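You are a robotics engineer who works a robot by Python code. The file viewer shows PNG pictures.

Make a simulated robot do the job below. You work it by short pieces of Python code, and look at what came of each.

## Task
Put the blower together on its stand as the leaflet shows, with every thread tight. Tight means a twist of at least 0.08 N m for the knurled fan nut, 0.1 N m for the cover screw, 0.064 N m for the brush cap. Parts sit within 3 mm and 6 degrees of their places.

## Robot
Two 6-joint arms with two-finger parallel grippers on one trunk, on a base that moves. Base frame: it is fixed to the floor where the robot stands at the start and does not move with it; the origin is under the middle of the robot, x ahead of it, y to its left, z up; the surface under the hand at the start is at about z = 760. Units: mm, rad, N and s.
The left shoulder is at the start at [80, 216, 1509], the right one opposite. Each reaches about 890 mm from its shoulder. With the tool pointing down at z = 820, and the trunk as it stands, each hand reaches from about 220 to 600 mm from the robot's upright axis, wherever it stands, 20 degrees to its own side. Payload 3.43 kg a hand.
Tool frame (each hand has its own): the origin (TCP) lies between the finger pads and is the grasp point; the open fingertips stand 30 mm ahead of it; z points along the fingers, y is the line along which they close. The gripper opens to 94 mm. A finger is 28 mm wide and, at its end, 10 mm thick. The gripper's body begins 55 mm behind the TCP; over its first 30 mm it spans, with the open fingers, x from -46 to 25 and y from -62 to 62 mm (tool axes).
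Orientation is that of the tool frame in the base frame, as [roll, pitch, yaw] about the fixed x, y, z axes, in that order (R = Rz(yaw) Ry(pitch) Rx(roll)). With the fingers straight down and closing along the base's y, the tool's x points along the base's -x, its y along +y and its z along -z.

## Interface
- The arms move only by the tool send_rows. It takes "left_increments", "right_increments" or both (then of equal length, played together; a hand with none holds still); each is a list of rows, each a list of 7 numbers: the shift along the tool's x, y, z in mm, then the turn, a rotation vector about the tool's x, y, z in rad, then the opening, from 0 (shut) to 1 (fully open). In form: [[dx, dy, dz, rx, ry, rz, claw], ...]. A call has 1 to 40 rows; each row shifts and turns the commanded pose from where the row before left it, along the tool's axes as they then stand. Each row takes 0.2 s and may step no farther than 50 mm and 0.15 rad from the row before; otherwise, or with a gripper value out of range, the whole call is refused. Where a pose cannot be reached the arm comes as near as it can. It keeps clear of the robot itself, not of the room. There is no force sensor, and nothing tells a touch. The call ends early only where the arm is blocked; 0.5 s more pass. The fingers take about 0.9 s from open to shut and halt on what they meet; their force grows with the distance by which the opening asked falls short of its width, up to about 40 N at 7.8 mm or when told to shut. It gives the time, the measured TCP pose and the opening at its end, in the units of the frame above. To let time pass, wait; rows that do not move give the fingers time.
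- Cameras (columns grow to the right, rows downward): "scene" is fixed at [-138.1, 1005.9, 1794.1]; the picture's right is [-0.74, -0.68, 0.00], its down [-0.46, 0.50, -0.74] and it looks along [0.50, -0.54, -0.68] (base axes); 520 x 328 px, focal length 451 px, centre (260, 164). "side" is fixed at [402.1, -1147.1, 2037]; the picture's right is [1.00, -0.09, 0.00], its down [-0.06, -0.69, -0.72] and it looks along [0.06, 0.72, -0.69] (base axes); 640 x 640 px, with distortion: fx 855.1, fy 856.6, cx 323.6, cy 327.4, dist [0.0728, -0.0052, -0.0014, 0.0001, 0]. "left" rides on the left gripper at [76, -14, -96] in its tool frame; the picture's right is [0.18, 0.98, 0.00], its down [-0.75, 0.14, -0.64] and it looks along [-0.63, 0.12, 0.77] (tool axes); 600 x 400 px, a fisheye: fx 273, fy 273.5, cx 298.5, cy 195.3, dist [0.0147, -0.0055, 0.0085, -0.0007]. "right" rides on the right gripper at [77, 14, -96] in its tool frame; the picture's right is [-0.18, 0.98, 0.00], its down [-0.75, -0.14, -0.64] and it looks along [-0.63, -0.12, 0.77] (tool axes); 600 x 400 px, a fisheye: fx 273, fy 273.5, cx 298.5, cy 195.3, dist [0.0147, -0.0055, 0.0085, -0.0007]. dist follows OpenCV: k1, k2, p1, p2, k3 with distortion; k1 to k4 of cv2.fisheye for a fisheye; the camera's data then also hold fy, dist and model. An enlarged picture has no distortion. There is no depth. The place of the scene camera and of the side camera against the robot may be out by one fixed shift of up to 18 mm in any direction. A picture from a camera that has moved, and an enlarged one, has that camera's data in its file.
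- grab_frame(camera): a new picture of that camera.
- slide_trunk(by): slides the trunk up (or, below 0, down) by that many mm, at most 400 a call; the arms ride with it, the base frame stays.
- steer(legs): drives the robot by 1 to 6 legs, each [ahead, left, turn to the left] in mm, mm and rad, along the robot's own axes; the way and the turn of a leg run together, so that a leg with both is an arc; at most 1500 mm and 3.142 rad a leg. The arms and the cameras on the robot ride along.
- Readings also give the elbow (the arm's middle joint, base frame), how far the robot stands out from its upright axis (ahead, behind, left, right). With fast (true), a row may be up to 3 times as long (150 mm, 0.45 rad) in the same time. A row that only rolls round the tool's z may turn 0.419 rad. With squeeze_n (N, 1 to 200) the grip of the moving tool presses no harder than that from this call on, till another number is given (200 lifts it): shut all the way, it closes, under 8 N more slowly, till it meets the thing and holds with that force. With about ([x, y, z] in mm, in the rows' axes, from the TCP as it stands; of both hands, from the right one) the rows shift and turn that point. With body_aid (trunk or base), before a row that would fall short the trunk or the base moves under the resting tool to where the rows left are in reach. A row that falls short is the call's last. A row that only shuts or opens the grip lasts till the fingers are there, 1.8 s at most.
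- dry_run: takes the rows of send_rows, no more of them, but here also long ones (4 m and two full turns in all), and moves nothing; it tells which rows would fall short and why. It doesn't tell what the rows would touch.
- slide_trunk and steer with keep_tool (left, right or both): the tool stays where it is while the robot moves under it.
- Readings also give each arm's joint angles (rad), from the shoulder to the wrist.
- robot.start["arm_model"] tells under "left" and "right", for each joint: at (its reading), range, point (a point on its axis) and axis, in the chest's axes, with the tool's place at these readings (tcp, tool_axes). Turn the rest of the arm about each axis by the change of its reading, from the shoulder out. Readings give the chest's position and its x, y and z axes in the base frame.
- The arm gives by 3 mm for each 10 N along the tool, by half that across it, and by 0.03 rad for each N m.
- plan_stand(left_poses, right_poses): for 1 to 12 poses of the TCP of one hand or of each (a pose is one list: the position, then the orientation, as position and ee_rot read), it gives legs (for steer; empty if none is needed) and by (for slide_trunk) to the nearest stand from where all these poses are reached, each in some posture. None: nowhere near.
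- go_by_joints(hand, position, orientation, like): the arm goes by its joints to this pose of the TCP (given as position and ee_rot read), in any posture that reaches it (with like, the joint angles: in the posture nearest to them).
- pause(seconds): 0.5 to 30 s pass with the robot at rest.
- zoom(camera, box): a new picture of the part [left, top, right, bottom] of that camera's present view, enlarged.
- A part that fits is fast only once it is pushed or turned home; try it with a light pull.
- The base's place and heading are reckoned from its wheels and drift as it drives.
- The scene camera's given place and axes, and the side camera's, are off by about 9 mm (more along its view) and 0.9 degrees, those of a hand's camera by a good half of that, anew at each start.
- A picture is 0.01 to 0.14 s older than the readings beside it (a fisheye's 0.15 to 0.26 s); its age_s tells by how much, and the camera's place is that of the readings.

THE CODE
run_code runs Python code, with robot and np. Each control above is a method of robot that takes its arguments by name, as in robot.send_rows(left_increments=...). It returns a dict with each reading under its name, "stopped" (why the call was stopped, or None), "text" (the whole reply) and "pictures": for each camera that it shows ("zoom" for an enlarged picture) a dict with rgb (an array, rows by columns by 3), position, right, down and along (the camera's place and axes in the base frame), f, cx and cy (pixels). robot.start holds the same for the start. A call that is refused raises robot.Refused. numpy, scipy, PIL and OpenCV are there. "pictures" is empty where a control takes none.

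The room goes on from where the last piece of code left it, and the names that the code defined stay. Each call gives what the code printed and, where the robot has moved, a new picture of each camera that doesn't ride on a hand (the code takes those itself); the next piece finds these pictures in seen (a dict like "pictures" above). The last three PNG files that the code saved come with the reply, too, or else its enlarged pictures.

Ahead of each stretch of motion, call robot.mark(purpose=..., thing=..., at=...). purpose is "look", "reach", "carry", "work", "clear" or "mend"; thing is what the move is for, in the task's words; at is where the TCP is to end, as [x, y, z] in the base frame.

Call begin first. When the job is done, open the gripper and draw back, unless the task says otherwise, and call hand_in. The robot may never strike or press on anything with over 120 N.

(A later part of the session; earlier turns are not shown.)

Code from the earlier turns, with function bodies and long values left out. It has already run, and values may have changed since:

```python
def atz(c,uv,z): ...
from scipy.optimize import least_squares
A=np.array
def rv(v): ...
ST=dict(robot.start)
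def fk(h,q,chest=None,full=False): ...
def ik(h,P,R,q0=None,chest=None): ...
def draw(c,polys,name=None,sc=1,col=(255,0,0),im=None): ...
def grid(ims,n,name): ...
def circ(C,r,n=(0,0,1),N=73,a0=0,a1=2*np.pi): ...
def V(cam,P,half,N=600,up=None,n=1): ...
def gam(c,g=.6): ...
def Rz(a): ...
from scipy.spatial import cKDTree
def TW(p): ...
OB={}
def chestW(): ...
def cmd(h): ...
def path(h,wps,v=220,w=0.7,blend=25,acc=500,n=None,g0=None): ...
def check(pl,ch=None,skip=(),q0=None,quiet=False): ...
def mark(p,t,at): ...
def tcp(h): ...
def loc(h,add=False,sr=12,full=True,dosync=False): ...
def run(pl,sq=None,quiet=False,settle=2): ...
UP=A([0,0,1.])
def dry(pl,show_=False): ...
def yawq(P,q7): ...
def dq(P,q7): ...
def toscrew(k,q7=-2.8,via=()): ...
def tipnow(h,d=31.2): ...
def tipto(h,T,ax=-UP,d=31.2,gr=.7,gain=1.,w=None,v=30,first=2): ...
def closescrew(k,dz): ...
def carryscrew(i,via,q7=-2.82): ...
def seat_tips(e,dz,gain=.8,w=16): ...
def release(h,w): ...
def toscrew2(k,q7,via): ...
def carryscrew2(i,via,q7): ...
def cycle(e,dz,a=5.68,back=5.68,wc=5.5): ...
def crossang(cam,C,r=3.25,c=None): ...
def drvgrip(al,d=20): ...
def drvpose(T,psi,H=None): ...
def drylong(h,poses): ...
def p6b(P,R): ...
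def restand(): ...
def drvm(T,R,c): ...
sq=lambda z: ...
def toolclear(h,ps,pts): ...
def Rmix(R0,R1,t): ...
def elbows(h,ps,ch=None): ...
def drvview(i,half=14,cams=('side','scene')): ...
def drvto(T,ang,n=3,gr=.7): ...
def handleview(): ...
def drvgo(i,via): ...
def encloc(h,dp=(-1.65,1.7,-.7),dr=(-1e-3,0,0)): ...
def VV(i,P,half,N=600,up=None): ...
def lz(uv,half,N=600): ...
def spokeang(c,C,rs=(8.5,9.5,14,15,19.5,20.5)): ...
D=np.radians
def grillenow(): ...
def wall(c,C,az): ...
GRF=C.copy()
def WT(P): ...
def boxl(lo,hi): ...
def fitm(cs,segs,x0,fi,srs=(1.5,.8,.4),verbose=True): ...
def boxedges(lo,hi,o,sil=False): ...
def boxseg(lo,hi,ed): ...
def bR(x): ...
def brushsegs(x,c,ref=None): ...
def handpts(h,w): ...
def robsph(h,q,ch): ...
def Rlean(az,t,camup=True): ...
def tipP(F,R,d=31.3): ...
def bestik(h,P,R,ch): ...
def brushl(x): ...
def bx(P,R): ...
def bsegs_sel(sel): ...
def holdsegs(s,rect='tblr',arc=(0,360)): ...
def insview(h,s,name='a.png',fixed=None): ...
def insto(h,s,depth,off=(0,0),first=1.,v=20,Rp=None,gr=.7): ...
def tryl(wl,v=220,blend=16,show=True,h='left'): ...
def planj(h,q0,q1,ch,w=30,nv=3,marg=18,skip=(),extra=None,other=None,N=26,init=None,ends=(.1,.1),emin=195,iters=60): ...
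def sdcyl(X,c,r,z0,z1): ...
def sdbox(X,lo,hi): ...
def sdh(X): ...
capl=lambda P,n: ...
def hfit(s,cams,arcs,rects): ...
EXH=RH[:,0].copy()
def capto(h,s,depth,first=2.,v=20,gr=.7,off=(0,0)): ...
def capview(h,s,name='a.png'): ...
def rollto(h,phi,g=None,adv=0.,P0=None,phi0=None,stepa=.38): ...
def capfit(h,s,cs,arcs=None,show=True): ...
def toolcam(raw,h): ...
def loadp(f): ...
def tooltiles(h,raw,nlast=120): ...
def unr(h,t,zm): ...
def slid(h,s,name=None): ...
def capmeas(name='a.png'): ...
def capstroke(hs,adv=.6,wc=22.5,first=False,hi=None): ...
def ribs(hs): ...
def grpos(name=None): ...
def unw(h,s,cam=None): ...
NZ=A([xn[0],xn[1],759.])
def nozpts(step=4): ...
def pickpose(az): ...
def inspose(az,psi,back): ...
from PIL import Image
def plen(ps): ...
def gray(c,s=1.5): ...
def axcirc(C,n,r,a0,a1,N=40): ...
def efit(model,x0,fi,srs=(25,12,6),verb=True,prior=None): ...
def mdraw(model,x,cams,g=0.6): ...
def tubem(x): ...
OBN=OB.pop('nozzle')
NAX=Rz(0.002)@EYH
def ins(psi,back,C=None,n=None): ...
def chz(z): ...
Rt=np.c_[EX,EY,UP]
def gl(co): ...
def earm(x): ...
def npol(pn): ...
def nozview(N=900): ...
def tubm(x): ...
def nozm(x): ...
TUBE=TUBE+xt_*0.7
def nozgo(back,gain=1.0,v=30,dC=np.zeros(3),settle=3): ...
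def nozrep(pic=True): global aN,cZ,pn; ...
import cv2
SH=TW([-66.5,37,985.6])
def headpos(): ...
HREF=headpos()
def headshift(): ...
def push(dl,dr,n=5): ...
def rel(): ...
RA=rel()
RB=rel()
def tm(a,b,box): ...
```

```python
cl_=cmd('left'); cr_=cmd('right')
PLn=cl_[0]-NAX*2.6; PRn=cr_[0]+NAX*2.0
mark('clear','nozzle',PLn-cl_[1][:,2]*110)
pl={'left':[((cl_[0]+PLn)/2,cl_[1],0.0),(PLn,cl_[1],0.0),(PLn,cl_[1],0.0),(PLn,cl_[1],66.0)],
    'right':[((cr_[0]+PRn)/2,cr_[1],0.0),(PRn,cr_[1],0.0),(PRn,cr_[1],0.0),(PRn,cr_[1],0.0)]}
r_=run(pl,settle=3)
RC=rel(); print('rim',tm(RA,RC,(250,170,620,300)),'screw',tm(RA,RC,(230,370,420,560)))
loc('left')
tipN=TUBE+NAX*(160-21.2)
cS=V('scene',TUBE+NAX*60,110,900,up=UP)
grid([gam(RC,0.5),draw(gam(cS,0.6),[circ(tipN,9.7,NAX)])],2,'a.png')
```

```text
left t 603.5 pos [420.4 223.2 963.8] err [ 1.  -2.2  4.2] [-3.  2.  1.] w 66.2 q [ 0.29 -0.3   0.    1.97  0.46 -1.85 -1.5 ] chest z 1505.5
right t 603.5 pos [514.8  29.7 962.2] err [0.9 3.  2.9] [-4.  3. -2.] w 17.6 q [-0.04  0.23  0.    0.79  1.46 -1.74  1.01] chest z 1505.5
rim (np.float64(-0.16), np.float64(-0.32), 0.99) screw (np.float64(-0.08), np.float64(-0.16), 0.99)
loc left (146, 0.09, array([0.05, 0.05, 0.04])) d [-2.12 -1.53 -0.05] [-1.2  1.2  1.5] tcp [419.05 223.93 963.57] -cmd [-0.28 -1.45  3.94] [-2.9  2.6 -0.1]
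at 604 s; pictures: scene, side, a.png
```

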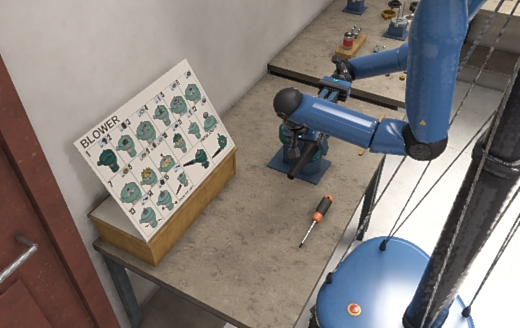

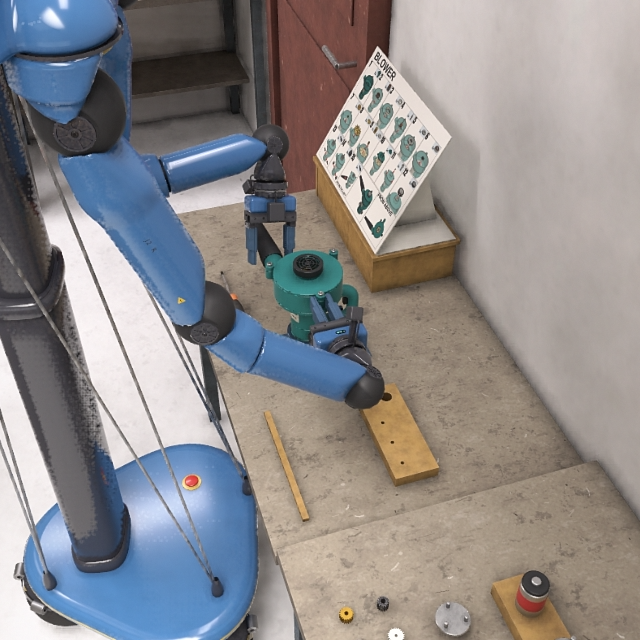

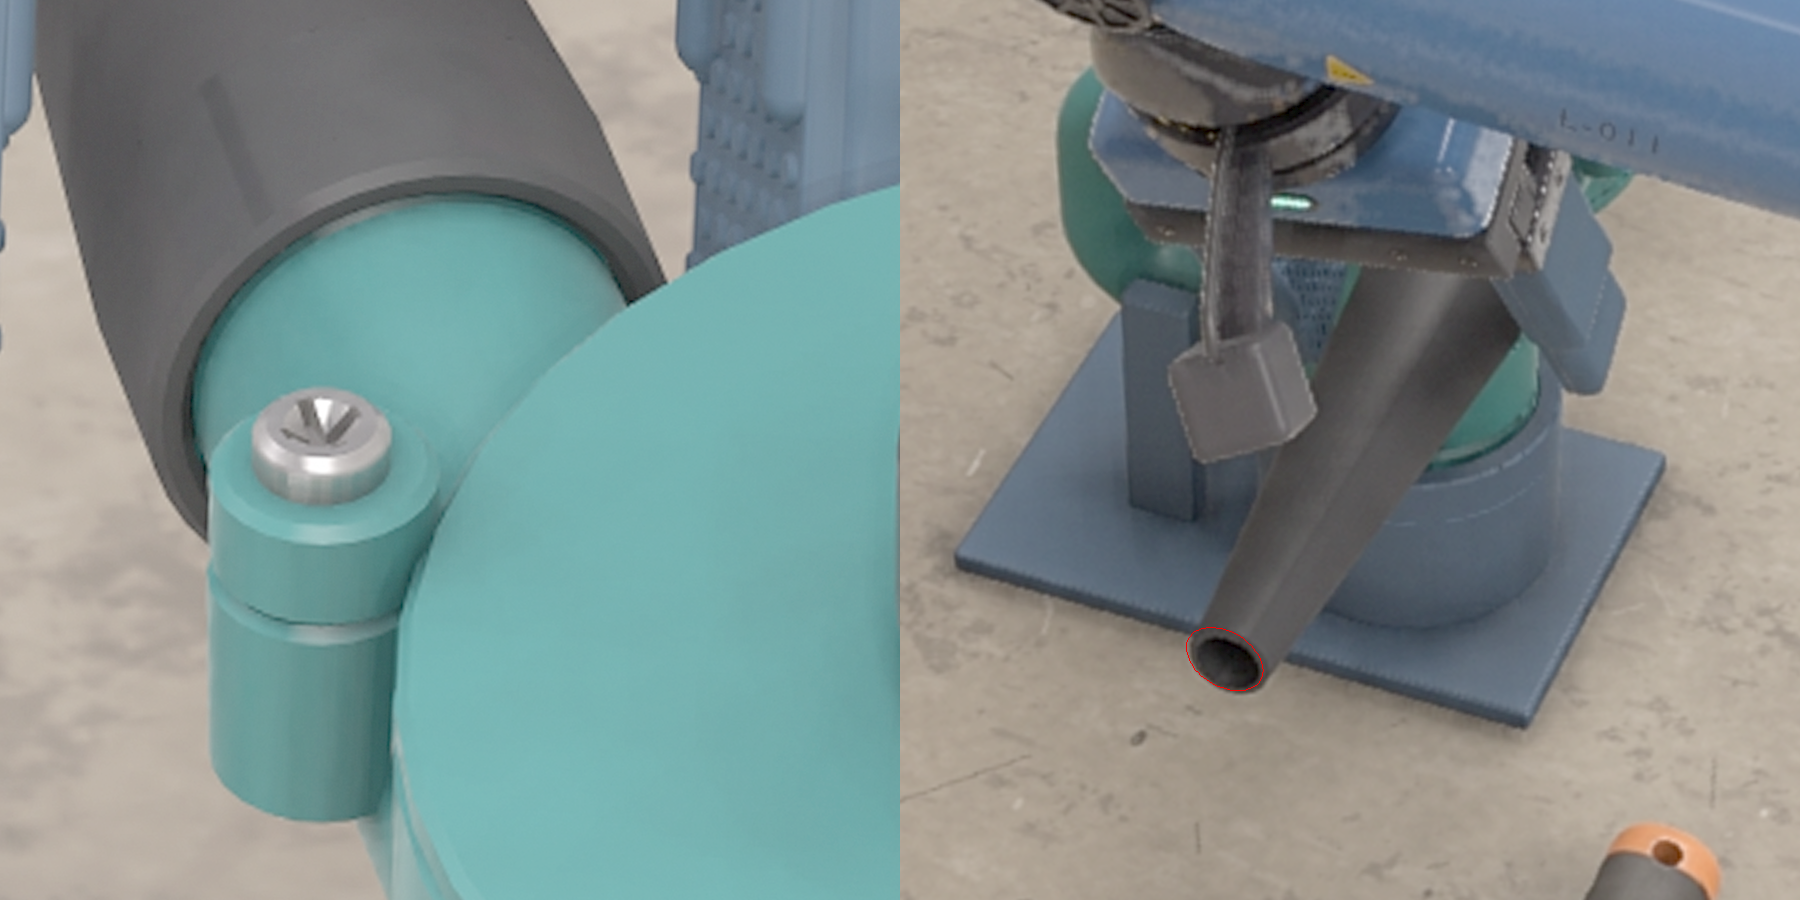

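```python
OB['nozzle']=(OBN-NZ)@np.c_[EXH,np.cross(NAX,EXH),NAX].T+TUBE-NAX*21.2
cl_=cmd('left'); cr_=cmd('right'); ch=chestW(); zt=cl_[1][:,2]
qL=A(ST['left_joint angles'])
for ang_,dx_ in ((0,0),(12,20),(20,30),(20,50),(26,50)):
    R2=rv(EXH*D(ang_))@cl_[1]
    if abs(R2[2,2])<abs(cl_[1][2,2]): R2=rv(-EXH*D(ang_))@cl_[1]
    P2=cl_[0]+NAX*65+UP*125+EXH*dx_
    q,e=ik('left',P2,R2,qL,ch); F=fk('left',q,ch,full=True)
    print(ang_,dx_,np.round(R2[:,2],2),np.round(q,2),round(e,2),round(np.linalg.norm((F[2][3]-ch[0])[:2])))
for b in (30,60):
    q,e=ik('left',cl_[0]-zt*b,cl_[1],qL,ch); F=fk('left',q,ch,full=True); print(b,np.round(q,2),round(e,2),round(np.linalg.norm((F[2][3]-ch[0])[:2])))
qR=A(ST['right_joint angles'])
for b,yw_,up_z in ((60,0,0),(100,0,0),(110,-12,20),(120,-20,30)):
    q,e=ik('right',cr_[0]-cr_[1][:,2]*b+UP*up_z,Rz(D(yw_))@cr_[1],qR,ch); print('R',b,np.round(q,2),round(e,2))
```

```text
0 0 [-0.05 -0.46 -0.89] [ 0.51 -0.36  0.    2.34  0.46 -2.01 -1.57] 51.28 170
12 20 [-0.09 -0.27 -0.96] [ 0.37 -0.31  0.    2.35  0.26 -2.01 -1.51] 48.41 189
20 30 [-0.12 -0.14 -0.98] [ 0.28 -0.28  0.    2.34  0.12 -2.01 -1.48] 48.49 199
20 50 [-0.12 -0.14 -0.98] [ 0.27 -0.22  0.    2.29  0.12 -2.01 -1.47] 50.03 207
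26 50 [-0.15 -0.04 -0.99] [ 0.21 -0.22  0.    2.29  0.01 -2.01 -1.46] 50.33 210
30 [ 0.35 -0.28  0.    2.03  0.46 -1.94 -1.51] 0.0 195
60 [ 0.39 -0.27  0.    2.1   0.47 -2.01 -1.52] 5.28 195
R 60 [ 0.12  0.32  0.    0.64  1.36 -1.86  0.92] 0.0
R 100 [ 0.22  0.41  0.    0.48  1.27 -1.91  0.84] 0.0
R 110 [ 0.28  0.18  0.    0.93  1.43 -1.84  1.09] 0.0
R 120 [ 0.32  0.08  0.    1.09  1.49 -1.76  1.16] 0.0
at 604 s; pictures: none, as the robot has not moved
```

```python
q45,e=ik('left',cl_[0]-zt*48,cl_[1],qL,ch); print(q45,e)
tb=cKDTree(np.vstack([OB['housing'],OB['nozzle'],GRF+circ(np.zeros(3),25)])); tl_=cKDTree(OB['leaflet'])
hp_=handpts('left',80); hp_=hp_[0] if isinstance(hp_,tuple) else hp_
print(hp_.shape); hp_=hp_[::5]
def cst(y):
    q=np.insert(y,2,0.); F=fk('left',q,ch,full=True); X=F[0]+hp_[:,:3]@F[1].T
    d=tb.query(X)[0].min(); dl=tl_.query(X)[0].min(); el=np.linalg.norm((F[2][3]-ch[0])[:2])
    return np.r_[(y-np.delete(q45,2))*A([3,3,3,1.2,1,1]),max(0,95-d)*0.1,max(0,100-dl)*0.1,max(0,205-el)*0.1,max(0,-1.85-q[5])*20]
best=None
for dq_ in ([0,0.2,0,0,0.4,0],[0.2,0.1,0.1,-0.3,0.3,0],[0,0.1,0.1,0.3,0.4,0]):
    so=least_squares(cst,np.delete(q45,2)+A(dq_),diff_step=1e-3)
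    q=np.insert(so.x,2,0.); P,R=fk('left',q,ch)[:2]; print(round(so.cost,2),np.round(q,2),np.round(P),np.round(R[:,2],2),np.round(so.fun[6:],2))
    if best is None or so.cost<best[0]: best=(so.cost,q)
```

```text
[ 0.375 -0.263  0.     2.068  0.466 -1.998 -1.514] 1.0571886226084491e-09
(4317, 3)
0.15 [ 0.43 -0.15  0.    2.09  0.4  -1.63 -1.52] [ 540.  321. 1042.] [ 0.42 -0.24 -0.88] [0.02 0.   0.   0.  ]
0.15 [ 0.39 -0.13  0.    2.1   0.33 -1.67 -1.52] [ 539.  319. 1043.] [ 0.37 -0.19 -0.91] [0.02 0.   0.   0.  ]
0.17 [ 0.43 -0.13  0.    2.17  0.59 -1.81 -1.48] [ 528.  281. 1084.] [ 0.37 -0.43 -0.83] [0.04 0.   0.   0.  ]
at 604 s; pictures: none, as the robot has not moved
```

```python
qf=A([0.43,-0.15,0,2.13,0.45,-1.68,-1.51])
q30,e=ik('left',cl_[0]-zt*34,cl_[1],qL,ch)
OBsave=dict(OB)
psD,QD=planj('left',q30,qf,ch,w=66,nv=2,marg=14,skip=('housing',),emin=192,iters=25,ends=(0.01,0.1))
wl=[(p[0],p[1],None) for p in psD[::3]]+[(psD[-1][0],psD[-1][1],None)]
wl[-1]=(wl[-1][0],wl[-1][1],80)
ps=path('left',wl,v=170,blend=10)
tn=cKDTree(OB['nozzle']); H66=handpts('left',66)[:,:3]
off=tcp('left')[0]-cl_[0]
print([round(tn.query(p[0]+off+H66@p[1].T)[0].min(),1) for p in ps],[round(tn.query(p[0]+H66@p[1].T)[0].min(),1) for p in ps])
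PRf=cr_[0]-cr_[1][:,2]*115+UP*20; RRf=Rz(D(-12))@cr_[1]
pr_=path('right',[(cr_[0]-cr_[1][:,2]*30,None,45),(PRf,RRf,60)],v=170,g0=45)
pr_=[(cr_[0],cr_[1],30.),(cr_[0],cr_[1],40.),(cr_[0],cr_[1],45.),(cr_[0],cr_[1],45.)]+pr_
n_=max(len(ps),len(pr_)); pl={'left':ps+[ps[-1]]*(n_-len(ps)),'right':pr_+[pr_[-1]]*(n_-len(pr_))}
check(pl); print(dry(pl)['text'])
print([(np.round(WT(p[0])).tolist(),round(p[2])) for p in pl['right']])
print([(np.round(WT(p[0])).tolist(),round(p[2])) for p in pl['left']])
```

```text
plan 12 s; shortfalls [0.14 0.23 0.   0.  ] cost 310
[np.float64(11.0), np.float64(14.5), np.float64(15.5), np.float64(25.1), np.float64(44.7), np.float64(72.2), np.float64(97.8), np.float64(105.8)] [np.float64(10.7), np.float64(12.3), np.float64(11.7), np.float64(21.4), np.float64(42.2), np.float64(70.4), np.float64(95.8), np.float64(104.0)]
left rows 10 ikerr (0.0, 9) margin (0.07, 5) dq 0.11 q [ 0.43 -0.15  0.    2.13  0.45 -1.68 -1.51] {'housing': (13, 0), 'nozzle': (10, 0)}
right rows 10 ikerr (0.0, 9) margin (0.16, 5) dq 0.08 q [ 0.29  0.19  0.    0.92  1.42 -1.85  1.08] {'housing': (1, 4)}
every row is in reach
[([1.0, -103.0, 959.0], 30), ([1.0, -103.0, 959.0], 40), ([1.0, -103.0, 959.0], 45), ([1.0, -103.0, 959.0], 45), ([1.0, -110.0, 959.0], 11), ([1.0, -132.0, 961.0], 44), ([1.0, -161.0, 966.0], 50), ([1.0, -189.0, 973.0], 55), ([1.0, -211.0, 978.0], 59), ([1.0, -218.0, 980.0], 60)]
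[([-43.0, 117.0, 968.0], 66), ([-38.0, 126.0, 991.0], 66), ([-26.0, 121.0, 1012.0], 66), ([1.0, 127.0, 1027.0], 66), ([30.0, 139.0, 1036.0], 66), ([59.0, 153.0, 1045.0], 66), ([82.0, 164.0, 1053.0], 68), ([89.0, 166.0, 1057.0], 80), ([89.0, 166.0, 1057.0], 80), ([89.0, 166.0, 1057.0], 80)]
at 604 s; pictures: scene, side
```

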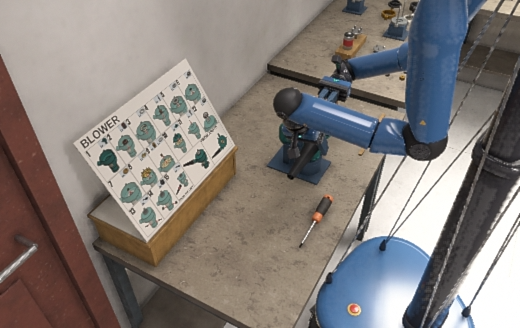

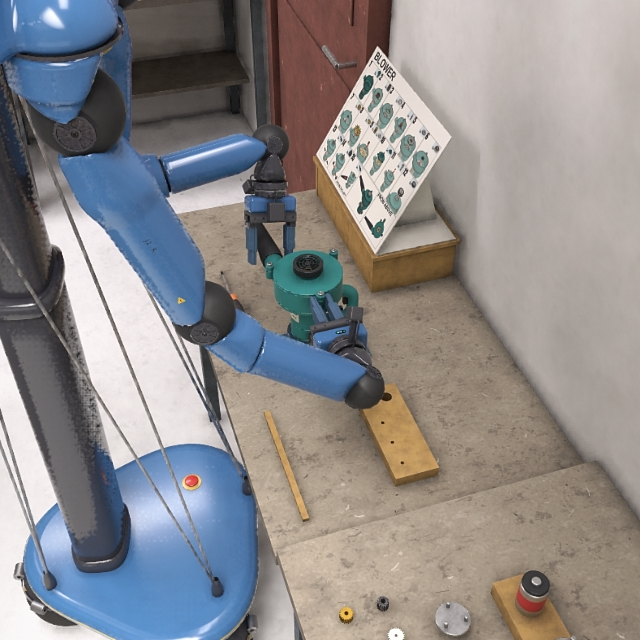

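```python
ps=path('left',wl,v=120,blend=8)
print([round(tn.query(p[0]+off+H66@p[1].T)[0].min(),1) for p in ps])
pr_=path('right',[(cr_[0]-cr_[1][:,2]*30,None,45),(PRf,RRf,60)],v=170)
pr_=[(cr_[0],cr_[1],30.),(cr_[0],cr_[1],40.),(cr_[0],cr_[1],45.),(cr_[0],cr_[1],45.)]+[(p[0],p[1],max(45.,p[2])) for p in pr_]
n_=max(len(ps),len(pr_)); pl={'left':ps+[ps[-1]]*(n_-len(ps)),'right':pr_+[pr_[-1]]*(n_-len(pr_))}
print([round(p[2]) for p in pl['right']],[round(p[2]) for p in pl['left']])
dr_=dry(pl); print(dr_['text'])
assert dr_['text'].startswith('every row')
mark('clear','nozzle',pl['left'][-1][0])
r_=run(pl,settle=3)
RD=rel(); print('rim',tm(RA,RD,(250,170,620,300)),'screw',tm(RA,RD,(230,370,420,560)))
g_=grpos()
cF=[V('scene',TW([0,50,890]),200,900,up=UP),V('side',TW([0,50,890]),200,900,up=UP)]
grid([gam(c,0.7) for c in cF],2,'a.png')
```

```text
[np.float64(11.0), np.float64(13.6), np.float64(14.1), np.float64(18.7), np.float64(26.9), np.float64(40.2), np.float64(57.4), np.float64(77.1), np.float64(97.7), np.float64(105.8)]
[30, 40, 45, 45, 45, 45, 50, 55, 59, 60] [66, 66, 66, 66, 66, 66, 66, 66, 68, 80]
every row is in reach
left t 606.6 pos [ 537.3  308.1 1061.3] err [ 0.4 -0.9  4.2] [-2.  5. -2.] w 79.8 q [ 0.43 -0.14  0.    2.14  0.45 -1.7  -1.5 ] chest z 1505.5
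right t 606.6 pos [541.3 -81.8 984.3] err [-0.2  3.2  4.8] [-2. -1.  0.] w 59.6 q [ 0.28  0.17  0.    0.96  1.43 -1.85  1.11] chest z 1505.5
rim (np.float64(-0.16), np.float64(-0.32), 0.99) screw (np.float64(-0.08), np.float64(-0.24), 0.99)
grille moved [-0.6  -0.64 -0.09]
at 607 s; pictures: scene, side, a.png
```

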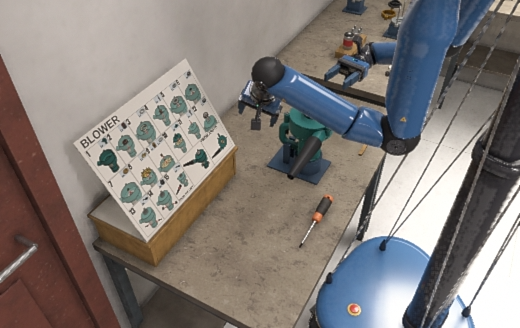

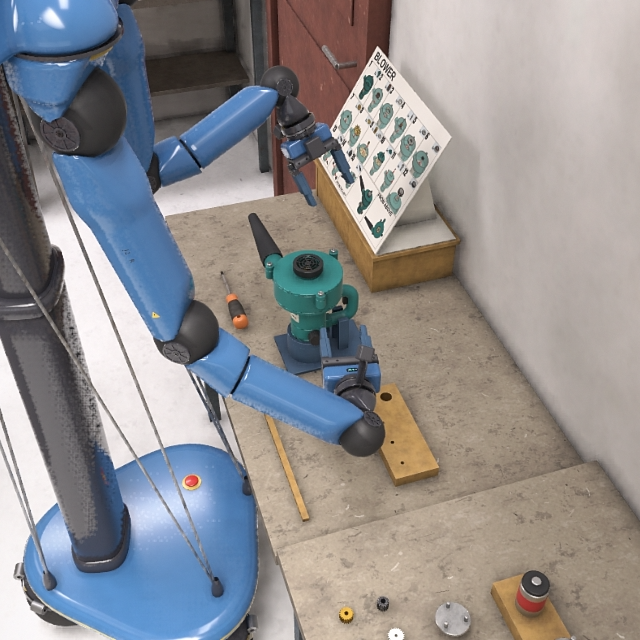

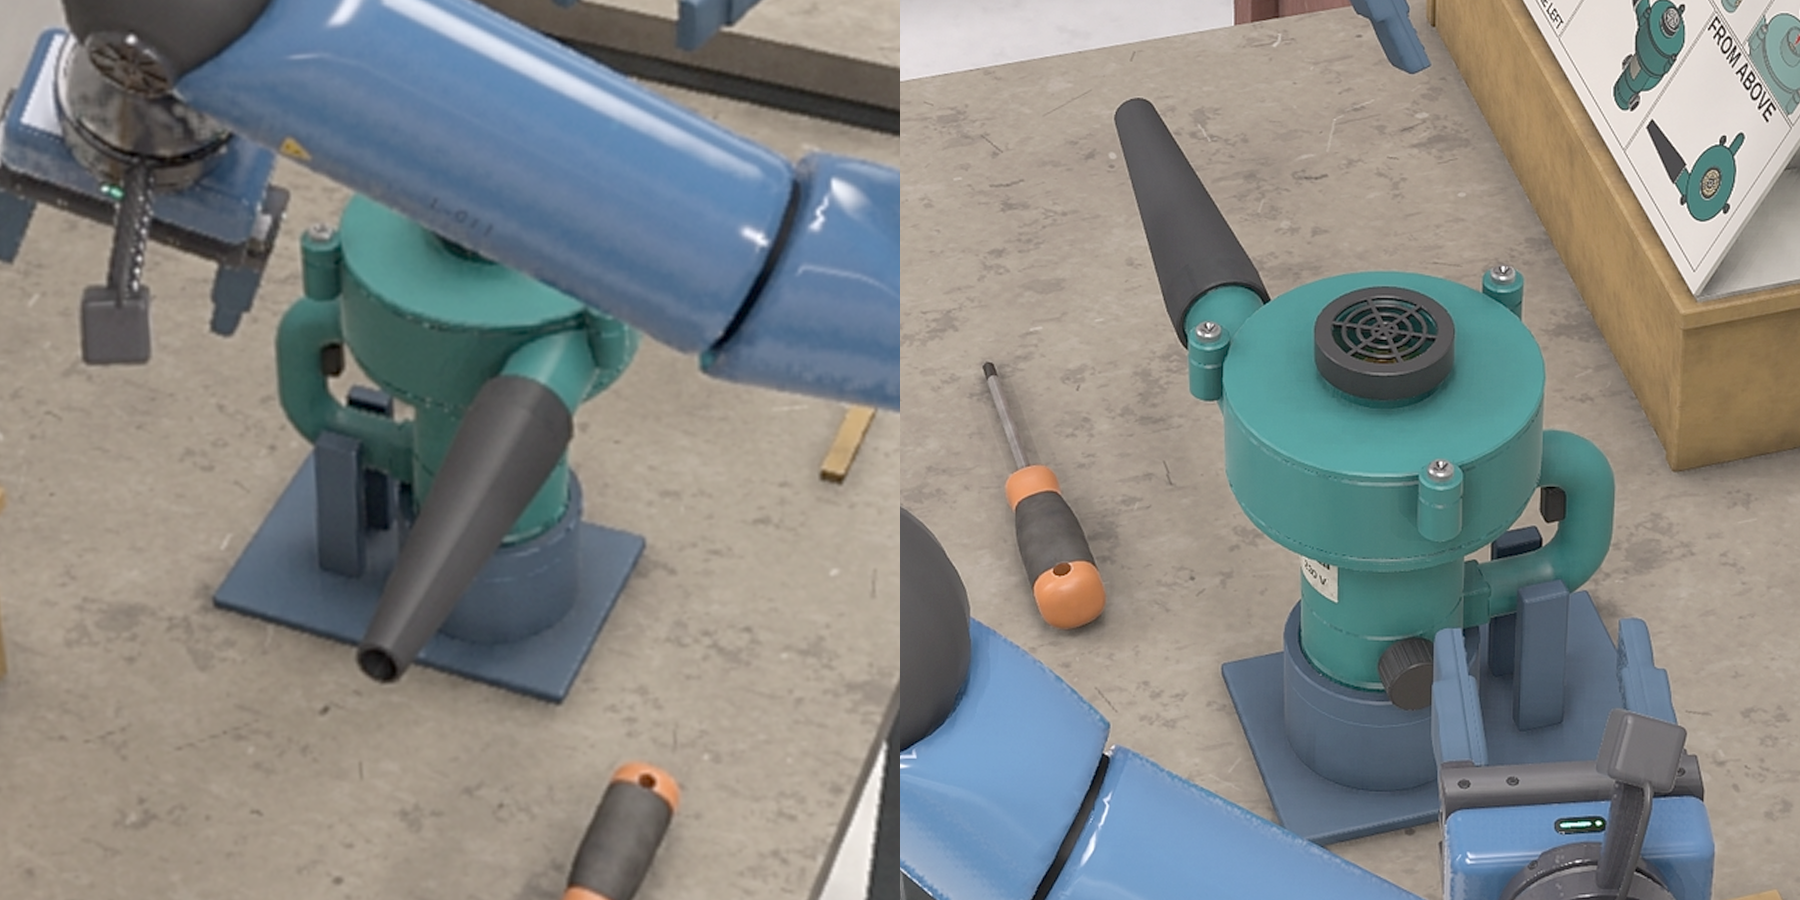

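```python
cs={k:robot.grab_frame(camera=k)['pictures'][k] for k in ['left','right']}
zl=robot.zoom(camera='scene',box=[70,55,240,245])['pictures']['zoom']
zs=robot.zoom(camera='side',box=[200,190,500,530])['pictures']['zoom']
W=Image.new('RGB',(1800,1500))
W.paste(Image.fromarray(zl['rgb']).resize((805,900)),(0,0)); W.paste(Image.fromarray(zs['rgb']).resize((794,900)),(900,0))
for i,k in enumerate(cs): W.paste(Image.fromarray(cs[k]['rgb']).resize((900,600)),(900*i,900))
W.save('a.png')
```

```text
at 607 s; pictures: a.png
```

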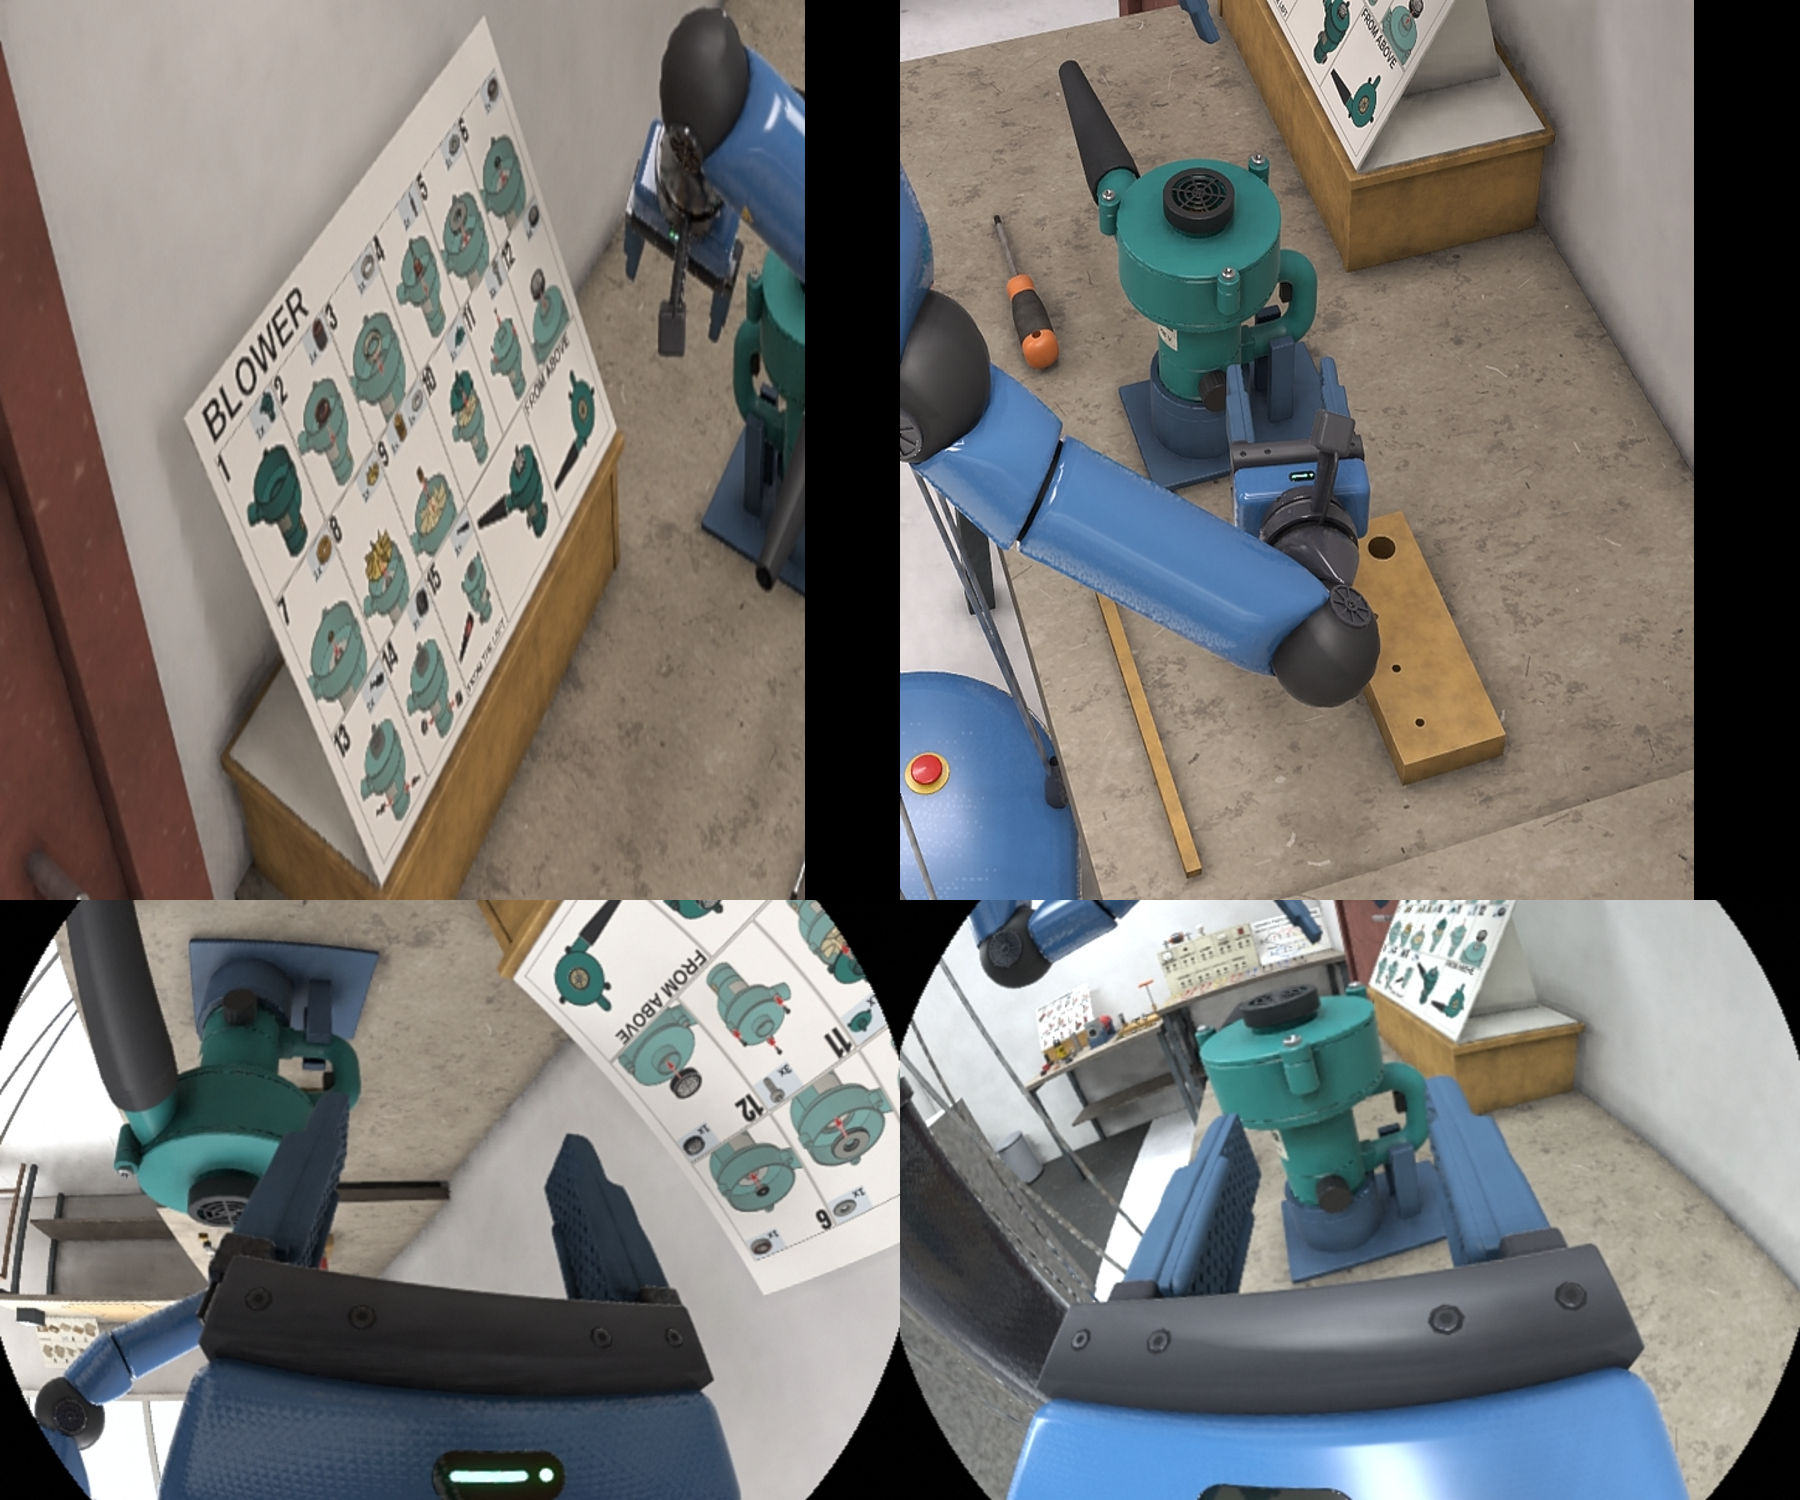

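Request:
hand_in()

```text
Handed in.
```

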